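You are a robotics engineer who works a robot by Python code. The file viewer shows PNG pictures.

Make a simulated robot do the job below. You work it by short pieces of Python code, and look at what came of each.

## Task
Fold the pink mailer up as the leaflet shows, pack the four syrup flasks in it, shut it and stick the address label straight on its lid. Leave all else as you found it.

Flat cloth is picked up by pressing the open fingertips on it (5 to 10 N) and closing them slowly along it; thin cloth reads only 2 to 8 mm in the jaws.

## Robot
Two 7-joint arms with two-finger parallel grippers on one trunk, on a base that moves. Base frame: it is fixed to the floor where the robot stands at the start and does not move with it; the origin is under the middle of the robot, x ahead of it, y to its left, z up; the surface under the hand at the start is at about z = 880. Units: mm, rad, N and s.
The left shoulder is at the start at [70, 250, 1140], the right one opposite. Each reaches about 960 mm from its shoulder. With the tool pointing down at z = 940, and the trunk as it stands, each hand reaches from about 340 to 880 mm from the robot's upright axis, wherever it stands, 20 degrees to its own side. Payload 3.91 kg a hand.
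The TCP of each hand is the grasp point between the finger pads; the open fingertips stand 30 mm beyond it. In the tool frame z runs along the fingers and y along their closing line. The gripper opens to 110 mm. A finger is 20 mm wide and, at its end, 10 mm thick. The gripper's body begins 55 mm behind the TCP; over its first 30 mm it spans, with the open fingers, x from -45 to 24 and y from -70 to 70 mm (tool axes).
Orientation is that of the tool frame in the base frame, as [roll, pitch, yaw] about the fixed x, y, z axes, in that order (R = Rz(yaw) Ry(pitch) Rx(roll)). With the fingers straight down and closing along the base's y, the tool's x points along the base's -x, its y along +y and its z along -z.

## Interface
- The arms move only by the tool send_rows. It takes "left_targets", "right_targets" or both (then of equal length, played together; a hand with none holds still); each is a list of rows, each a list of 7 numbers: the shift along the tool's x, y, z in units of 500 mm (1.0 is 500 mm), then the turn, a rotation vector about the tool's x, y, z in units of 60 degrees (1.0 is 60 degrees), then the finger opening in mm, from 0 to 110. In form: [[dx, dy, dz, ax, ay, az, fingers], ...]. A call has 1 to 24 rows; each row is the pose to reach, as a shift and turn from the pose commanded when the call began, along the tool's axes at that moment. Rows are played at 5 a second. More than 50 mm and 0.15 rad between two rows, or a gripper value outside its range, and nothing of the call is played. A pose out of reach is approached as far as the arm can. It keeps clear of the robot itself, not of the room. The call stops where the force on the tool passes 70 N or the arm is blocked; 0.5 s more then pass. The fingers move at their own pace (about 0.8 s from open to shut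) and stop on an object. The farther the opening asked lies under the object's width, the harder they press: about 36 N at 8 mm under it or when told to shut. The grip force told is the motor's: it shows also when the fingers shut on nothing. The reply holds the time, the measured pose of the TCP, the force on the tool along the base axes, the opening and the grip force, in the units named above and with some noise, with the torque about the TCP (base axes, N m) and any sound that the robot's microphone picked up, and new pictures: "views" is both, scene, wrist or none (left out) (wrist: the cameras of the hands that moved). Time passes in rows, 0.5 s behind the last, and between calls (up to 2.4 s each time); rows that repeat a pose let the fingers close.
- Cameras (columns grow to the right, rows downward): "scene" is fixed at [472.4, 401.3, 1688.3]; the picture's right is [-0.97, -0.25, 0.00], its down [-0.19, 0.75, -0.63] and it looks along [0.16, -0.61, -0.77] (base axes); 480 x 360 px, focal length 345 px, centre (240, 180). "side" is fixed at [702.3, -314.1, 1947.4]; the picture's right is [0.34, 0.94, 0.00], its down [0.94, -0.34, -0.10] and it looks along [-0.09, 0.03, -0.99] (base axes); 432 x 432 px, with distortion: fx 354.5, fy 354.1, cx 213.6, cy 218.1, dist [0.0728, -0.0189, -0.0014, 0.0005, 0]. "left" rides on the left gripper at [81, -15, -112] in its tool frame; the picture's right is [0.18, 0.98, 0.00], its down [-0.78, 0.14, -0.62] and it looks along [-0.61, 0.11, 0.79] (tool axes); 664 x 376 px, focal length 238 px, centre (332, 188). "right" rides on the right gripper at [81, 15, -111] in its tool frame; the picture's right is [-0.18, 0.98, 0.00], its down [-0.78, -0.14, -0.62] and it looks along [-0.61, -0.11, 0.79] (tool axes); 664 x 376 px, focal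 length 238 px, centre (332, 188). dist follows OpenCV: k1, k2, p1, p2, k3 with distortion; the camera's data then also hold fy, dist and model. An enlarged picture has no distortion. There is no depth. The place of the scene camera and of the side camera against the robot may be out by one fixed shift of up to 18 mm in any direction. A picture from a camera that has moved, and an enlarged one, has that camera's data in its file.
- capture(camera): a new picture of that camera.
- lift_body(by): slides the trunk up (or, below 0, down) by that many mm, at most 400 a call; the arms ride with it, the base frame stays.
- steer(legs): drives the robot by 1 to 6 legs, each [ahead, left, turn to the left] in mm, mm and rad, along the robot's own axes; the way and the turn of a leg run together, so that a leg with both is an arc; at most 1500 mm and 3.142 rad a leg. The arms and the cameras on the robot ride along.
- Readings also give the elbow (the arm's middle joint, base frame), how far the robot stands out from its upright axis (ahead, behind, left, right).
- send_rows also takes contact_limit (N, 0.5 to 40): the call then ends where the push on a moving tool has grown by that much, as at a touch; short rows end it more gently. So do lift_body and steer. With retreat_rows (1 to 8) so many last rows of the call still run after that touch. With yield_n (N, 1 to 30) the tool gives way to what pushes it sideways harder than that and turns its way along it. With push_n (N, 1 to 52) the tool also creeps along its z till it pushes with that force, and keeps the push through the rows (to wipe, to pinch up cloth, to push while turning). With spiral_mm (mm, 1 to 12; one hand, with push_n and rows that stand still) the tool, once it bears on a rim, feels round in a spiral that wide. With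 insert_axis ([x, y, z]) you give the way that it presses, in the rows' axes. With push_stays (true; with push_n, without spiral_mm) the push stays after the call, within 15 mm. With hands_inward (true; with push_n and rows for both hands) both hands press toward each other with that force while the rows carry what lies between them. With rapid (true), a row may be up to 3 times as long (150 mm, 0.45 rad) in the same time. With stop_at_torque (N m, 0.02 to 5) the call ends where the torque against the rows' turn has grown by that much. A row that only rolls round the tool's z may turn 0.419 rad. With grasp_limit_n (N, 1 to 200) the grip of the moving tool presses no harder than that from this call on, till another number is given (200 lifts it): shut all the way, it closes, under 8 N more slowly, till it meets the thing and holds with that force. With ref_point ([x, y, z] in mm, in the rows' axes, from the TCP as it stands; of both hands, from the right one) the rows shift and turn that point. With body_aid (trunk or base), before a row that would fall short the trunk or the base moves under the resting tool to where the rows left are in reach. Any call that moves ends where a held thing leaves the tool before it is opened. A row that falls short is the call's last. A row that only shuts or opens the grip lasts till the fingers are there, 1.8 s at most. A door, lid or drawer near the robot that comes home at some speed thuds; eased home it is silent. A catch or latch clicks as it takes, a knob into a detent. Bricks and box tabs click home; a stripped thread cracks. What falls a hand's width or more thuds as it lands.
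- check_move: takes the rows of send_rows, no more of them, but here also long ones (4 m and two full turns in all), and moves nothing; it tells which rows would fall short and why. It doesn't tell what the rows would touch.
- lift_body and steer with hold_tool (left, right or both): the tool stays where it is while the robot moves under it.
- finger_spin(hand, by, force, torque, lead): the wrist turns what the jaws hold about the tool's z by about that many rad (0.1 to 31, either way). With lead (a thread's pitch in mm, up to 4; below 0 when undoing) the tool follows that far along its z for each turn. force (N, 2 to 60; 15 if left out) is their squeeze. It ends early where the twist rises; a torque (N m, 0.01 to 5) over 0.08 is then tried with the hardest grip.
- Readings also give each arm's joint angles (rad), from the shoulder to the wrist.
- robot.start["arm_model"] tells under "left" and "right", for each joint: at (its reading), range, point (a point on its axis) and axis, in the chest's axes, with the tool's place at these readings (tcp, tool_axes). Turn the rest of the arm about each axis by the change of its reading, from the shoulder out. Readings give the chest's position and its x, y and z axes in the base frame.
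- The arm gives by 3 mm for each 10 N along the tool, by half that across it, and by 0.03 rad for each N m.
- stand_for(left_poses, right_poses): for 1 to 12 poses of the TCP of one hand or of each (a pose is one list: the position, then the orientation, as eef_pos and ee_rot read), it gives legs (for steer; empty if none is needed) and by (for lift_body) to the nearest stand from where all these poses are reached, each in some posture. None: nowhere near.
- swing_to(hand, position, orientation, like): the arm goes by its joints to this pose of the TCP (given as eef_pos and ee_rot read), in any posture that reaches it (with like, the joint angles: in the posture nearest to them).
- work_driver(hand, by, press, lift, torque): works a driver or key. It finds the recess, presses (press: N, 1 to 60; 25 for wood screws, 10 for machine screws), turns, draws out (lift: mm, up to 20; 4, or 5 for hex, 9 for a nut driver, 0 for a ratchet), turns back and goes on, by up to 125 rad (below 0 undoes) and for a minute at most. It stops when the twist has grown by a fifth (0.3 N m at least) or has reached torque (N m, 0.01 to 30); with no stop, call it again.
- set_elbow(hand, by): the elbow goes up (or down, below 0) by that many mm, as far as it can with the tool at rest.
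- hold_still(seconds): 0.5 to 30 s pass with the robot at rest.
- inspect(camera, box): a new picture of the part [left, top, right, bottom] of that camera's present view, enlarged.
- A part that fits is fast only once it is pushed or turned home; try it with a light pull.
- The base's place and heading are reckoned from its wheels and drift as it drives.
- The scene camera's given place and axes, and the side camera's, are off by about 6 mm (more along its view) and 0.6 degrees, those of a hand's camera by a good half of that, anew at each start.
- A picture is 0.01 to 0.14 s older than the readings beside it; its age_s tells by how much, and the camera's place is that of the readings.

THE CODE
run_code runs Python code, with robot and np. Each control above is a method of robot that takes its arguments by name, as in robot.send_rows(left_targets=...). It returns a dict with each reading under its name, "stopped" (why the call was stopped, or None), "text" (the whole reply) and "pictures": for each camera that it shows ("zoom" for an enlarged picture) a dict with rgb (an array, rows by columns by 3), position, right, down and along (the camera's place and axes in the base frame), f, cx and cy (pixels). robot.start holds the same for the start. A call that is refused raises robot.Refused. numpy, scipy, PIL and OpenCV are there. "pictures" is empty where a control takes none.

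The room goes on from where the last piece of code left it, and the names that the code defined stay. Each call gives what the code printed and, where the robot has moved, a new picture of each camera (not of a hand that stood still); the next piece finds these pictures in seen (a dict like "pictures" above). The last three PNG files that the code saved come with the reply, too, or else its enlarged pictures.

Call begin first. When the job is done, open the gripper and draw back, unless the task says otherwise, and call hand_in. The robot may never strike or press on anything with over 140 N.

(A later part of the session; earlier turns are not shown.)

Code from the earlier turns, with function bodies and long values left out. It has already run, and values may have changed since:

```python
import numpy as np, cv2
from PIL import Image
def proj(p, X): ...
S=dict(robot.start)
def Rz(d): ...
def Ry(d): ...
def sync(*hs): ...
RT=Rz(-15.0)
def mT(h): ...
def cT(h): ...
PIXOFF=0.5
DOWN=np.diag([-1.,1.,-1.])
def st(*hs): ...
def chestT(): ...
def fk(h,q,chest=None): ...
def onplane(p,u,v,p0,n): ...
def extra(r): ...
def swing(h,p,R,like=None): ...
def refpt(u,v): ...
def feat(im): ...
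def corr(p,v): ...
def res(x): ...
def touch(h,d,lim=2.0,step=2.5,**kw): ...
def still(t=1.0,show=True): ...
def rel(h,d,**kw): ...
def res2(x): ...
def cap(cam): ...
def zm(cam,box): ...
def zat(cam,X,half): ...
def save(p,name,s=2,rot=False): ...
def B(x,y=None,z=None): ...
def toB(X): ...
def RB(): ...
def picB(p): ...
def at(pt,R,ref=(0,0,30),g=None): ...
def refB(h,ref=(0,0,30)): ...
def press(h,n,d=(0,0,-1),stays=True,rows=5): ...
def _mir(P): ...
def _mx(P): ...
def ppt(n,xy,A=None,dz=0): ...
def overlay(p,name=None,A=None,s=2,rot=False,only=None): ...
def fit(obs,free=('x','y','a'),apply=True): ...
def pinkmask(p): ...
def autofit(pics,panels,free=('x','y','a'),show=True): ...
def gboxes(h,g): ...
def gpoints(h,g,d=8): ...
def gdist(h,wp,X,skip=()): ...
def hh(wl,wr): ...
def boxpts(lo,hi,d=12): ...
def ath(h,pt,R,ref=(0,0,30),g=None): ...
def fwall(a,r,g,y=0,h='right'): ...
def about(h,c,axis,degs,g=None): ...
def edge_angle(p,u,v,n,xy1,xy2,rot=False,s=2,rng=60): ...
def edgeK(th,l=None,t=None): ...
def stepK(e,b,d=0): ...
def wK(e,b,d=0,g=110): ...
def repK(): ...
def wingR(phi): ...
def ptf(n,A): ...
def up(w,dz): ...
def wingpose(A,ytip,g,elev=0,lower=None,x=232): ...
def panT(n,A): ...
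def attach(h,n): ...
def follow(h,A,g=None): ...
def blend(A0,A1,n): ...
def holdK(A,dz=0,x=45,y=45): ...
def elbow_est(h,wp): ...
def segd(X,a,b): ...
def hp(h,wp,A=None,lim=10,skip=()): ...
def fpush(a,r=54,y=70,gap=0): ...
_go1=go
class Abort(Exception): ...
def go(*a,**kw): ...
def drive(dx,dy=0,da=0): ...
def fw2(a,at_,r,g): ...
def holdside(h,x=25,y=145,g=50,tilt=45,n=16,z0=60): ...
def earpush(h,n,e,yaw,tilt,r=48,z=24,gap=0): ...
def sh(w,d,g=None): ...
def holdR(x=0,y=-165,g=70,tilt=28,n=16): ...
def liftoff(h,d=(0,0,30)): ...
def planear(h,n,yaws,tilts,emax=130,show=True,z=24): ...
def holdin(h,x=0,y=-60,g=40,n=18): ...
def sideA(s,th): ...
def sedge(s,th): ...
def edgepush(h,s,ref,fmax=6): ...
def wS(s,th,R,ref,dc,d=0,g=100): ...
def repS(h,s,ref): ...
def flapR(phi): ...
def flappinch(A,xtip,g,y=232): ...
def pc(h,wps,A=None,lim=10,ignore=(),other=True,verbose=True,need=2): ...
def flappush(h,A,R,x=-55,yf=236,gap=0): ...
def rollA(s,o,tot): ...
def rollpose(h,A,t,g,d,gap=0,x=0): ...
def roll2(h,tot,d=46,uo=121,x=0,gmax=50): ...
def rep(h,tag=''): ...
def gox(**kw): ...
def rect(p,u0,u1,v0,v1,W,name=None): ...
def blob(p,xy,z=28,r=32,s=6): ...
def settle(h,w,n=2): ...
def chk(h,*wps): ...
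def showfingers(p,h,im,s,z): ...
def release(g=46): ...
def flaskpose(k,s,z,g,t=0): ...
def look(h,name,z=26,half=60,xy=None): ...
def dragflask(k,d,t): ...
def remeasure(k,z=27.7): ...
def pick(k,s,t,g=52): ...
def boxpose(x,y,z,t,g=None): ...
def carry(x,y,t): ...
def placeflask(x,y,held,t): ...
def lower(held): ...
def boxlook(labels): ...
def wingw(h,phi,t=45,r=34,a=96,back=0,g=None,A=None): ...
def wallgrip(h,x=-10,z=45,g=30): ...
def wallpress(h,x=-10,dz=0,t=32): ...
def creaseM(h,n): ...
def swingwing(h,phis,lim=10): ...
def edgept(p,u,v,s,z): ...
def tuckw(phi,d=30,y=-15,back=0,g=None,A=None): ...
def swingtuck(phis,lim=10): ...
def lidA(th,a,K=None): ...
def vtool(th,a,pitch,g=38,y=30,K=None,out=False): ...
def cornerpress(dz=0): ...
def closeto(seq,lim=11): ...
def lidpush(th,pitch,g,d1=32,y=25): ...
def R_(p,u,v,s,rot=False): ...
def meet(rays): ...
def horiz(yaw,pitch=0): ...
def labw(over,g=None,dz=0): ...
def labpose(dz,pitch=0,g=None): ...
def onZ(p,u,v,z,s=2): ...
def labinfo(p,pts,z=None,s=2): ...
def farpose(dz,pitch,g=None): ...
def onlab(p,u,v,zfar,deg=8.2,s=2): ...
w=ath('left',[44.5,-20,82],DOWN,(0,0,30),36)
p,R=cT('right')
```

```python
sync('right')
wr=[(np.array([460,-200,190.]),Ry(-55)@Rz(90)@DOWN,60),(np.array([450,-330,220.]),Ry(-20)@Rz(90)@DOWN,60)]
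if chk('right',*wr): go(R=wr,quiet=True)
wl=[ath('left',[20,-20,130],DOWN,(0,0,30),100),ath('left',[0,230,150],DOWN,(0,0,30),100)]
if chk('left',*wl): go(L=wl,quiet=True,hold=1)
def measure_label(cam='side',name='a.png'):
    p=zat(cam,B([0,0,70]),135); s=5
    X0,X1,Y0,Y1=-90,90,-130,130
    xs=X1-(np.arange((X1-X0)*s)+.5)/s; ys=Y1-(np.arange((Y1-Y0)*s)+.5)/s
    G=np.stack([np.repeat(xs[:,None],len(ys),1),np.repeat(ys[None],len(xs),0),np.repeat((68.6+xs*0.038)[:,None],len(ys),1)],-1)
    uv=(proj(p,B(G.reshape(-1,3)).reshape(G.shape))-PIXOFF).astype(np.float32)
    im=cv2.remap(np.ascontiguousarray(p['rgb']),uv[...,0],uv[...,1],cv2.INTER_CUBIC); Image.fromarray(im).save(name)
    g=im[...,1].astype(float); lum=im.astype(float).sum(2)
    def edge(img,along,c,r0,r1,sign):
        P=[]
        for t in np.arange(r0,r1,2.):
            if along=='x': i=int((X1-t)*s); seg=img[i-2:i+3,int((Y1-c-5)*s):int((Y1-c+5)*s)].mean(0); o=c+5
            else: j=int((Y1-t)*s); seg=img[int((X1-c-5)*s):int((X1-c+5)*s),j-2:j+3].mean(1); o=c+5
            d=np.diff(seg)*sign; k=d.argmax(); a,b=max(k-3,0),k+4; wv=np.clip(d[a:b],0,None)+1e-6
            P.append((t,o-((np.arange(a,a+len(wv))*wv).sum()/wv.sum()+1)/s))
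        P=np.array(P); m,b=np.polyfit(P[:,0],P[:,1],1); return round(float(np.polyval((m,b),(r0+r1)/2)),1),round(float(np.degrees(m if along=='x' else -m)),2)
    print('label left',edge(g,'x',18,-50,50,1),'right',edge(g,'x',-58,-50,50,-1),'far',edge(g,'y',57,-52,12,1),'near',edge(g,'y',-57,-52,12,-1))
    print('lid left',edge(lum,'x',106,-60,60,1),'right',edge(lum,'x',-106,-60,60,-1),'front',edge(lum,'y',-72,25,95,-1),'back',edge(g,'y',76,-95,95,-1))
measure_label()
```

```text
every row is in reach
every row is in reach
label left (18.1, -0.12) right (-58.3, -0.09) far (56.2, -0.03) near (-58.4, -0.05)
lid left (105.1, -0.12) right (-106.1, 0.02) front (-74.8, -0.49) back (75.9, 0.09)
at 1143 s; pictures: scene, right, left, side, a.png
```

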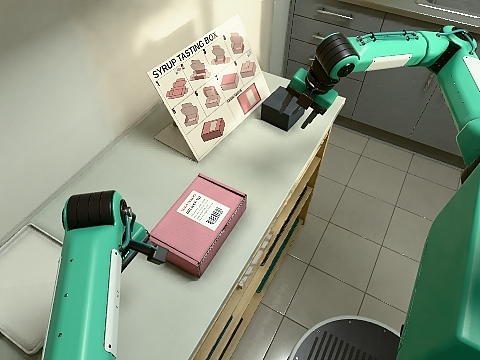

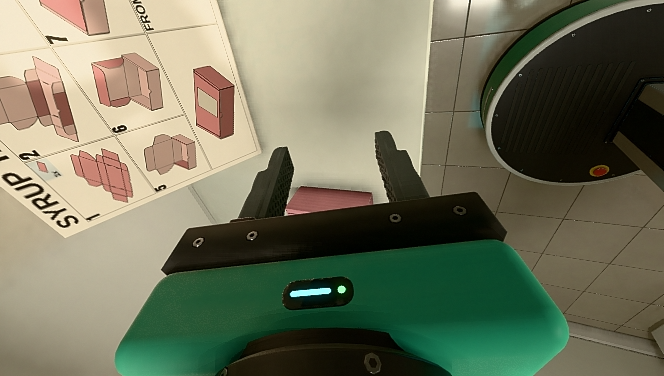

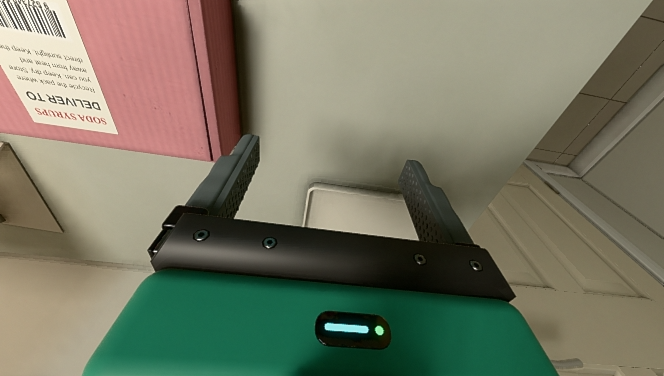

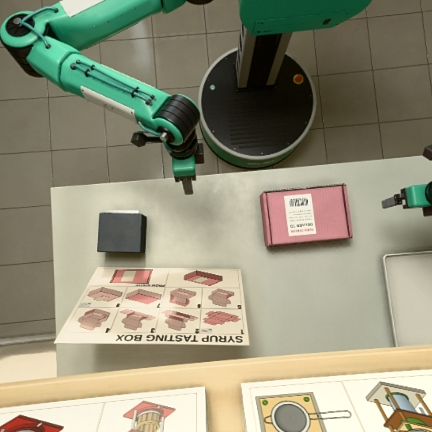

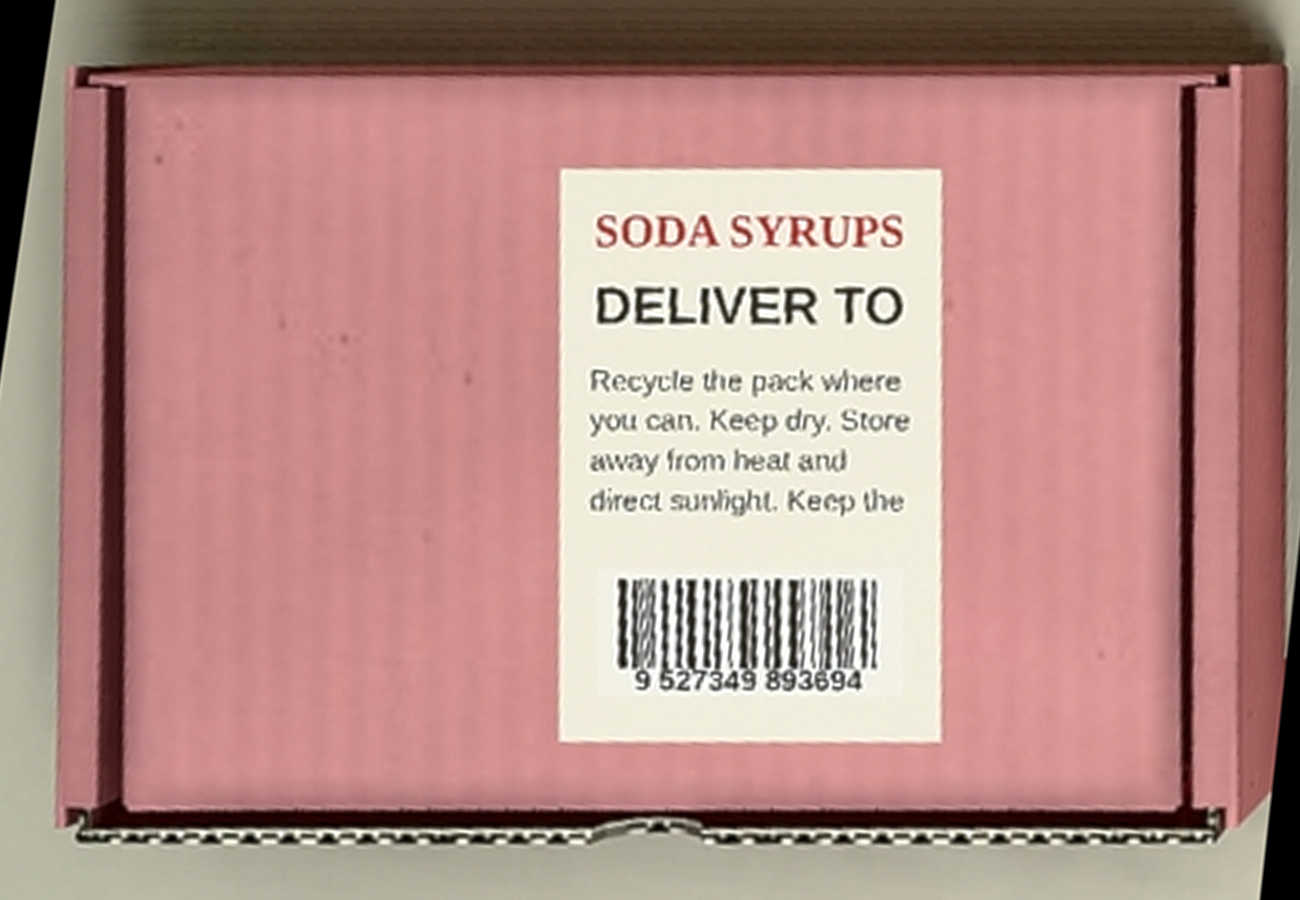

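```python
def lidz(x): return 68.9+x*0.038
def presslabel(x,g,n=10,y=-20):
    w=ath('left',[x,y,lidz(x)+9],DOWN,(0,0,30),g); go(L=w,quiet=True,hold=1,step=15); settle('left',w,1)
    touch('left',[0,0,-13],lim=2.5,step=2,quiet=True)
    press('left',n,rows=7,stays=False); rep('left',(x,g))
    rel('left',[0,0,20],step=5,quiet=True,resync=0); sync('left')
go(L=[ath('left',[42,-20,120],DOWN,(0,0,30),48)],quiet=True,hold=2)
for x in(43,0,-44): presslabel(x,48)
go(L=(None,None,0),hold=3,quiet=True)
for x in(-44,0,43): presslabel(x,0)
```

```text
> stopped in row 7 (left hand): the force on the tool changed by as much as was asked; the commanded pose now lies on the row's line, as far along as the tool got
L p=[603.6 -32.2  99.6] z=[0.01, -0.0, -1.0] y=[-0.0, 1.0, -0.0] F=[ 0.8 -0.6 10.1] M=[0.01, -0.11, 0.0] w=47.8 gf=0.4 elb=[397.5 279.3 332.4]
(43, 48) [ 44.7 -18.9  69.6] [ 0.6 -0.8 10.1] [-0.1 -0.1  0. ] w 47.8 gf []
   > stopped in row 7 (left hand): the force on the tool changed by as much as was asked; the commanded pose now lies on the row's line, as far along as the tool got
L p=[558.5 -33.8  98.1] z=[-0.0, 0.0, -1.0] y=[-0.0, 1.0, 0.0] F=[-1.9 -0.6  8.7] M=[-0.01, -0.05, 0.02] w=47.8 gf=0.2 elb=[395.2 298.6 337.3]
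(0, 48) [ -0.7 -20.3  68.1] [-2.  -0.1  8.7] [-0.5 -0.7 -0.6] w 47.8 gf []
   > stopped in row 7 (left hand): the force on the tool changed by as much as was asked; the commanded pose now lies on the row's line, as far along as the tool got
L p=[516.1 -31.6  97.1] z=[0.01, -0.0, -1.0] y=[-0.01, 1.0, -0.0] F=[-1.   2.2  9.7] M=[0.08, -0.12, 0.03] w=47.8 gf=0.1 elb=[391.  316.4 340.6]
(-44, 48) [-42.9 -18.   67.1] [-0.4  2.4  9.7] [-0.8 -0.5  0. ] w 47.8 gf []
   > stopped in row 7 (left hand): the force on the tool changed by as much as was asked; the commanded pose now lies on the row's line, as far along as the tool got
L p=[515.4 -32.6  97.5] z=[0.01, -0.01, -1.0] y=[0.0, 1.0, -0.01] F=[-2.4  0.9  9.1] M=[0.03, -0.04, 0.01] w=0.0 gf=28.4 elb=[389.5 316.  337.1]
(-44, 0) [-43.5 -19.1  67.5] [-2.1  1.5  9.1] [0.4 0.3 0.2] w 0.0 gf []
   > stopped in row 7 (left hand): the force on the tool changed by as much as was asked; the commanded pose now lies on the row's line, as far along as the tool got
L p=[559.7 -32.6  98.5] z=[0.01, -0.0, -1.0] y=[-0.0, 1.0, -0.0] F=[-0.3  0.3 10.1] M=[-0.02, -0.1, 0.01] w=0.0 gf=27.7 elb=[394.6 299.2 332.9]
(0, 0) [  0.8 -19.2  68.5] [-0.2  0.4 10.1] [0.  0.2 0. ] w 0.0 gf []
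   > stopped in row 7 (left hand): the force on the tool changed by as much as was asked; the commanded pose now lies on the row's line, as far along as the tool got
L p=[602.8 -33.2 100.9] z=[0.01, 0.0, -1.0] y=[-0.01, 1.0, 0.0] F=[0.6 1.7 9.8] M=[0.01, -0.12, 0.04] w=0.0 gf=28.0 elb=[396.8 276.4 325.2]
(43, 0) [ 43.8 -19.9  70.9] [1.  1.5 9.8] [ 0.  -0.2  1.1] w 0.0 gf []
at 1187 s; pictures: scene, left, side
```

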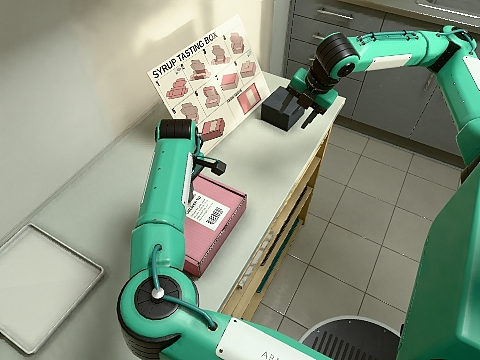

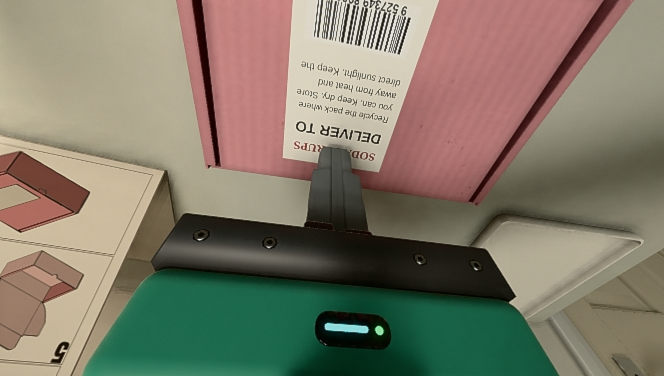

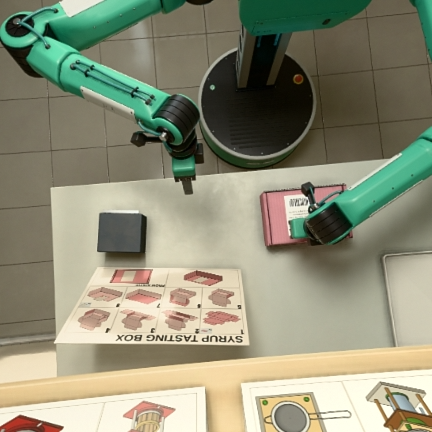

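```python
w=ath('left',[0,-20,lidz(0)+9],DOWN,(0,0,30),0); go(L=w,quiet=True,hold=1,step=15)
touch('left',[0,0,-13],lim=2.5,step=2,quiet=True)
p,R=cT('left'); _go1(L=(p,R),push_n=3.5,hold=2,quiet=True); p0=mT('left')[0]; p,R=cT('left')
_go1(L=(p+RB()@[4.5,0,0],R),step=1,push_n=3.5,hold=2,quiet=True); print(mT('left')[0]-p0,(RT.T@np.array(S['left_ft_force'])).round(1))
liftoff('left',(0,0,30))
wl=[ath('left',[0,-20,140],DOWN,(0,0,30),0),ath('left',[-90,260,170],DOWN,(0,0,30),80)]
if chk('left',*wl): go(L=wl,quiet=True,hold=1)
measure_label()
save(zat('scene',B([0,0,45]),140),'b.png',2)
```

```text
> stopped in row 7 (left hand): the force on the tool changed by as much as was asked; the commanded pose now lies on the row's line, as far along as the tool got
[ 4.6  0.1 -0.7] [-1.4  0.2  3.7]
every row is in reach
label left (18.0, -0.04) right (-58.3, 0.0) far (56.7, 0.05) near (-57.9, 0.02)
lid left (105.0, -0.02) right (-106.2, 0.1) front (-75.7, -0.79) back (76.4, 0.15)
at 1197 s; pictures: scene, left, side, a.png, b.png
```

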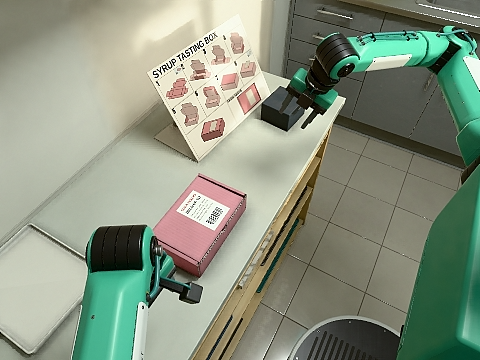

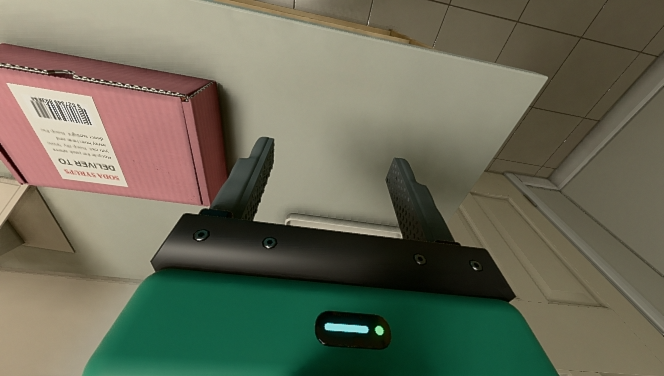

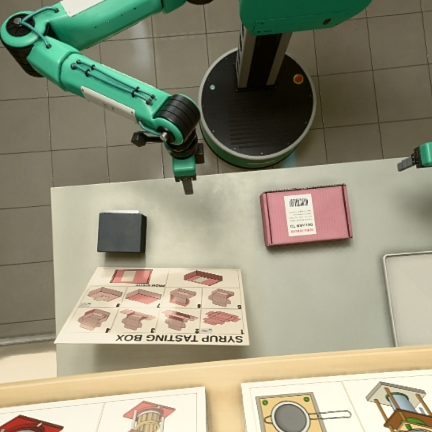

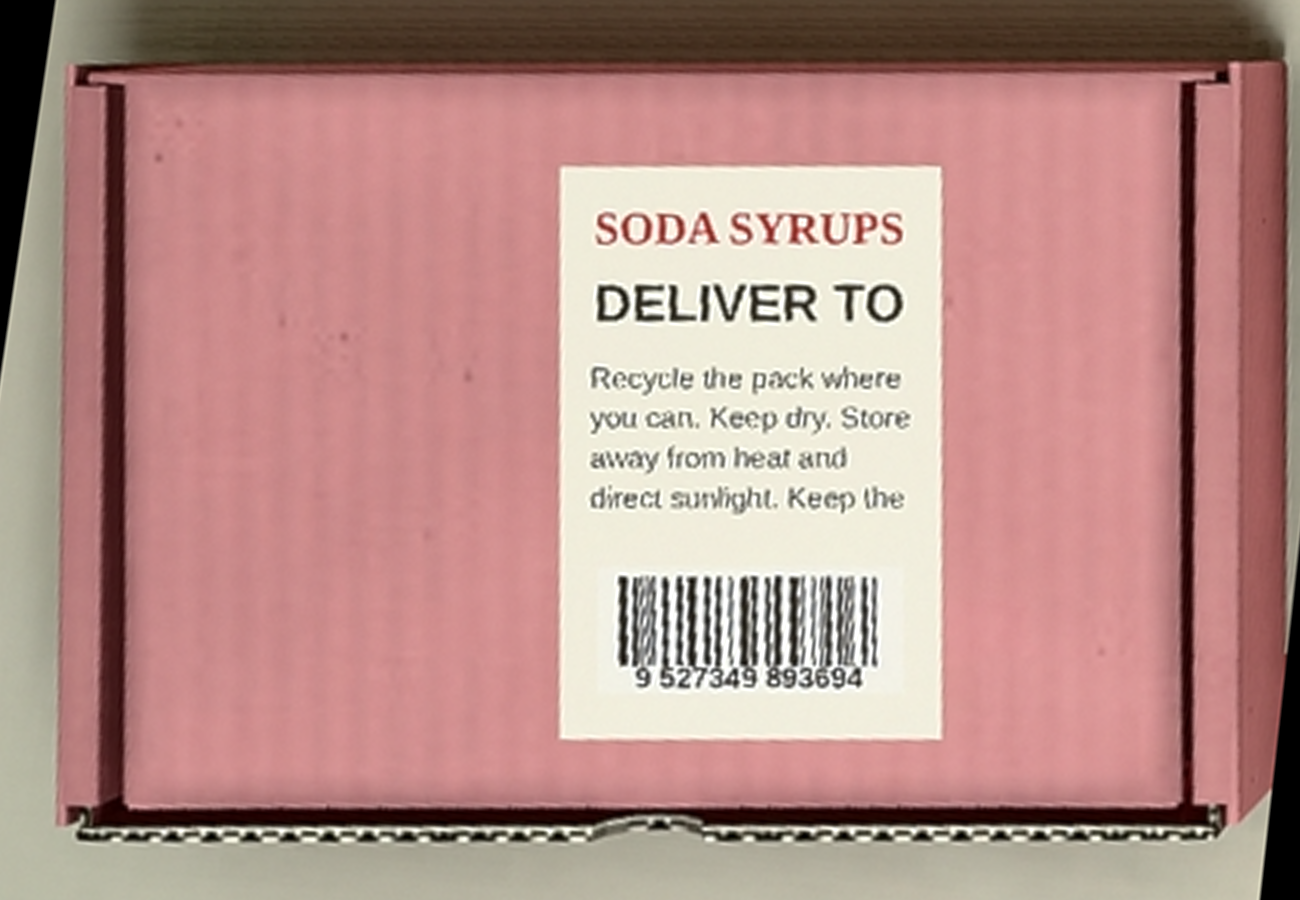

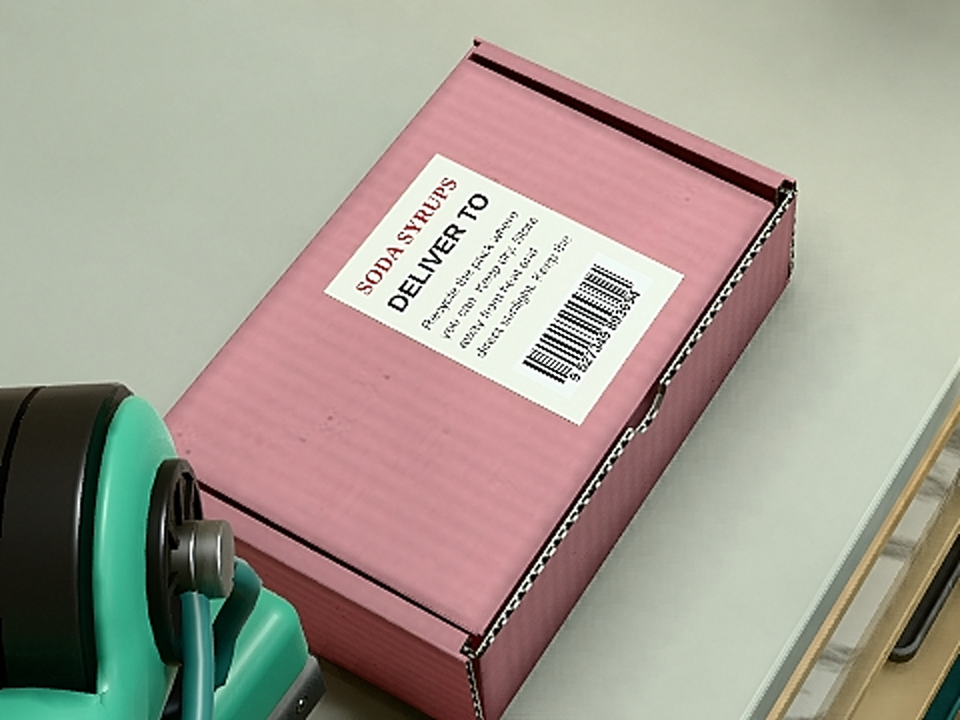

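```python
wl=[(np.array([340,420,230.]),DOWN,100)]; wr=[(np.array([340,-420,230.]),Rz(45)@DOWN,100)]
if chk('left',*wl) and chk('right',*wr): go(L=wl,R=wr,hold=3)
still(15)
measure_label()
save(zat('scene',B([0,0,45]),150),'b.png',2)
d0=robot.start['pictures']['side']['rgb']; d1=cap('side')['rgb']
Image.fromarray(cv2.resize(np.hstack([d0,d1]),None,fx=1.6,fy=1.6,interpolation=cv2.INTER_CUBIC)).save('c.png')
```

```text
every row is in reach
every row is in reach
L p=[342.5 424.  228.8] z=[-0.0, -0.0, -1.0] y=[0.0, 1.0, -0.0] F=[-0.6 -0.1  0.4] M=[-0.02, -0.04, -0.01] w=100.5 gf=0.0 elb=[ 53.4 640.1 322.6]
R p=[ 339.6 -420.1  229.3] z=[0.0, -0.0, -1.0] y=[-0.71, 0.7, -0.0] F=[0.3 0.2 0.4] M=[0.01, -0.02, 0.0] w=99.8 gf=0.0 elb=[  66.4 -652.3  317. ]
   left p [342.6 424.  228.7] Fmean [-0.05, 0.03, 0.02]
   right p [ 339.7 -420.1  229.2] Fmean [0.04, 0.0, -0.01]
label left (18.0, -0.04) right (-58.3, 0.0) far (56.7, 0.05) near (-57.9, 0.02)
lid left (105.0, -0.01) right (-106.2, 0.11) front (-75.7, -0.79) back (76.4, 0.17)
at 1215 s; pictures: scene, right, left, side, a.png, b.png, c.png
```

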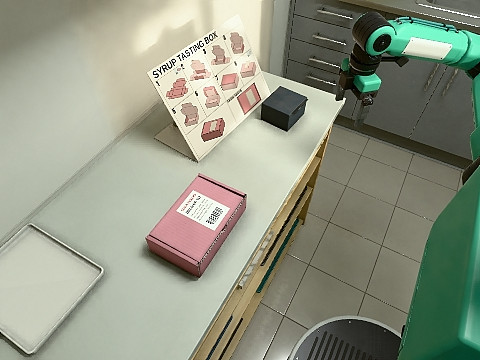

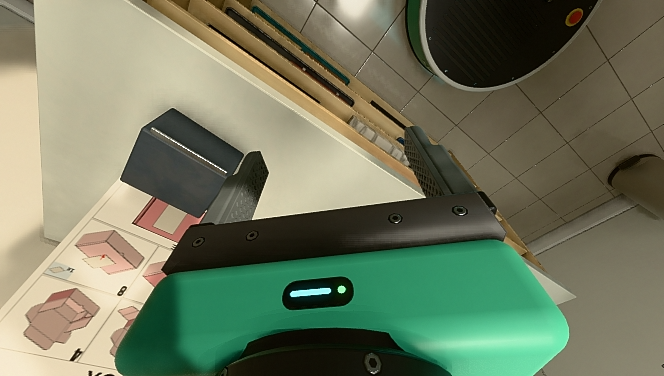

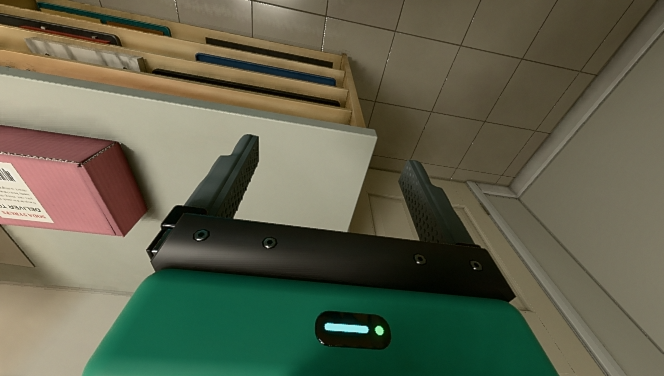

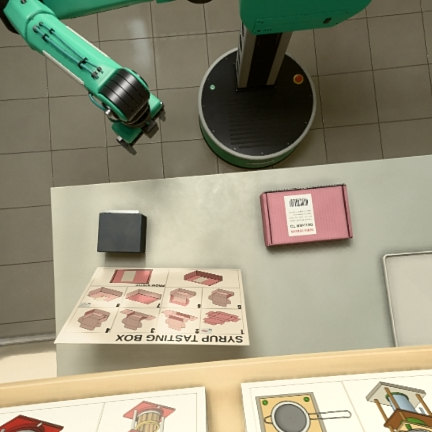

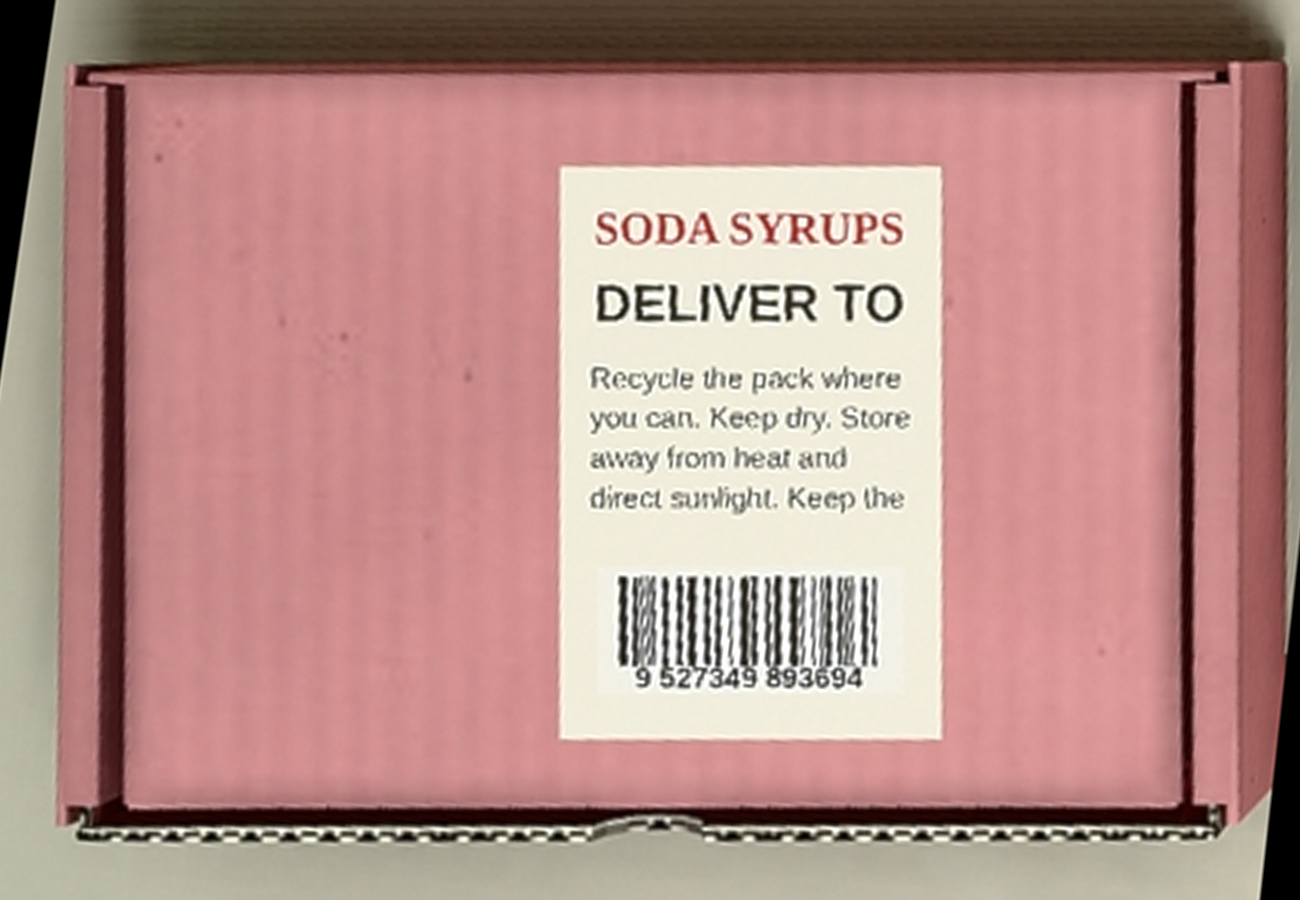

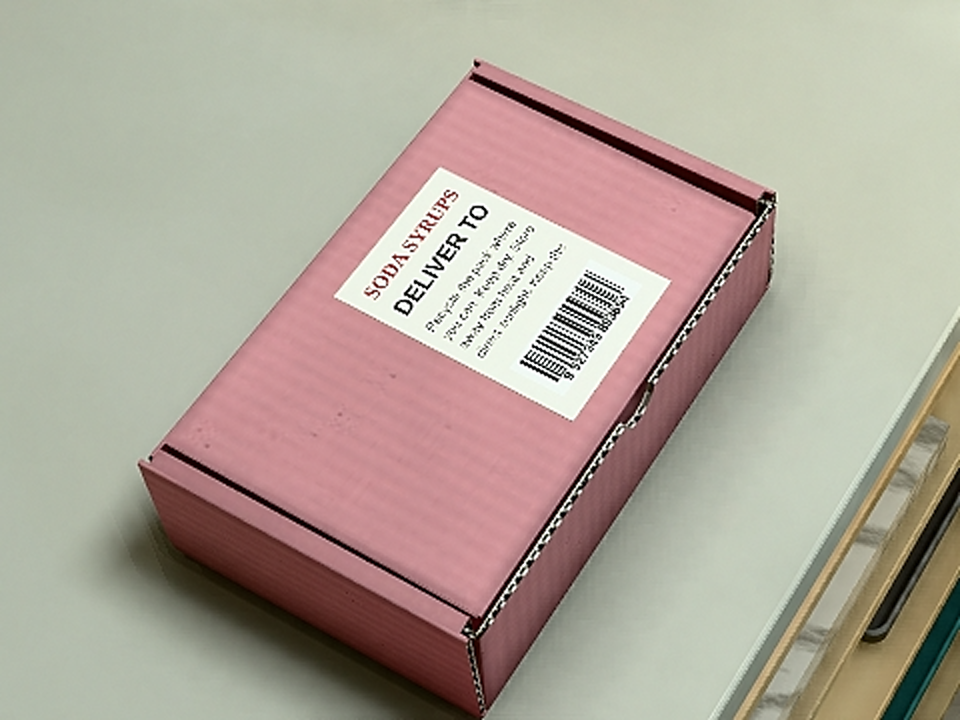

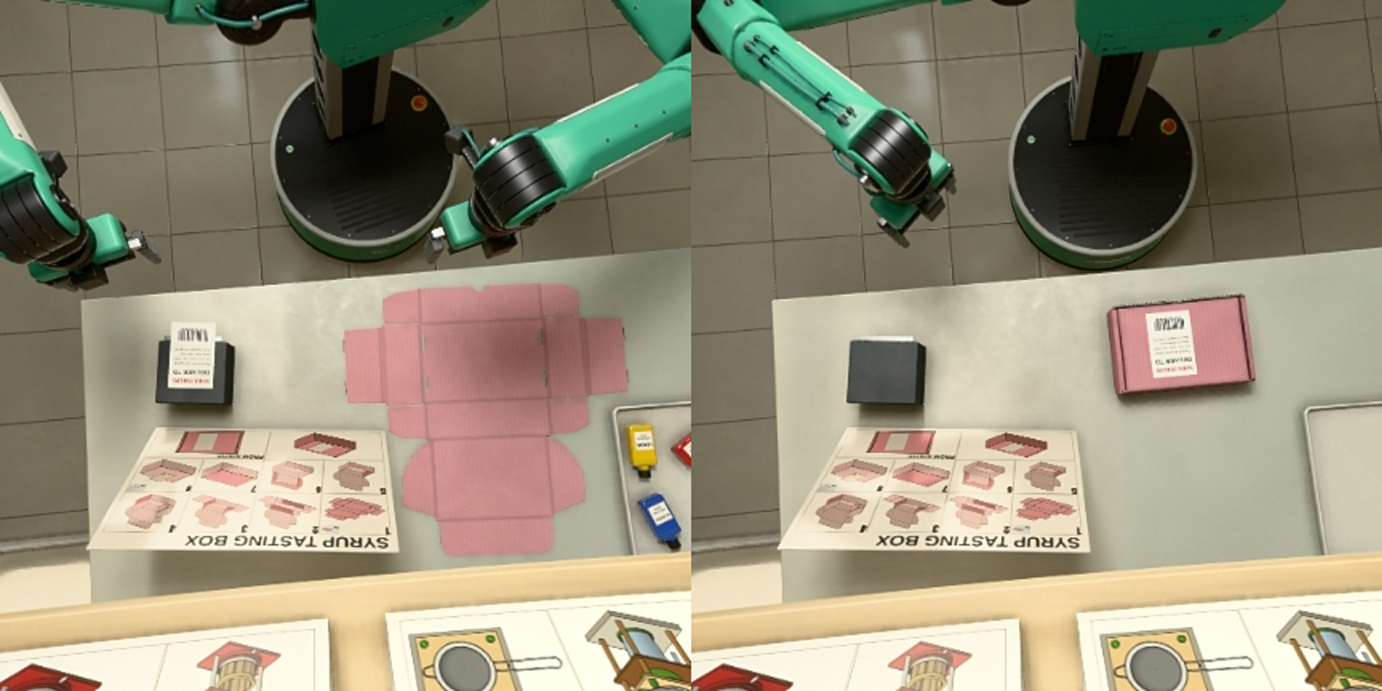

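Request:
hand_in()

```text
Handed in.
```

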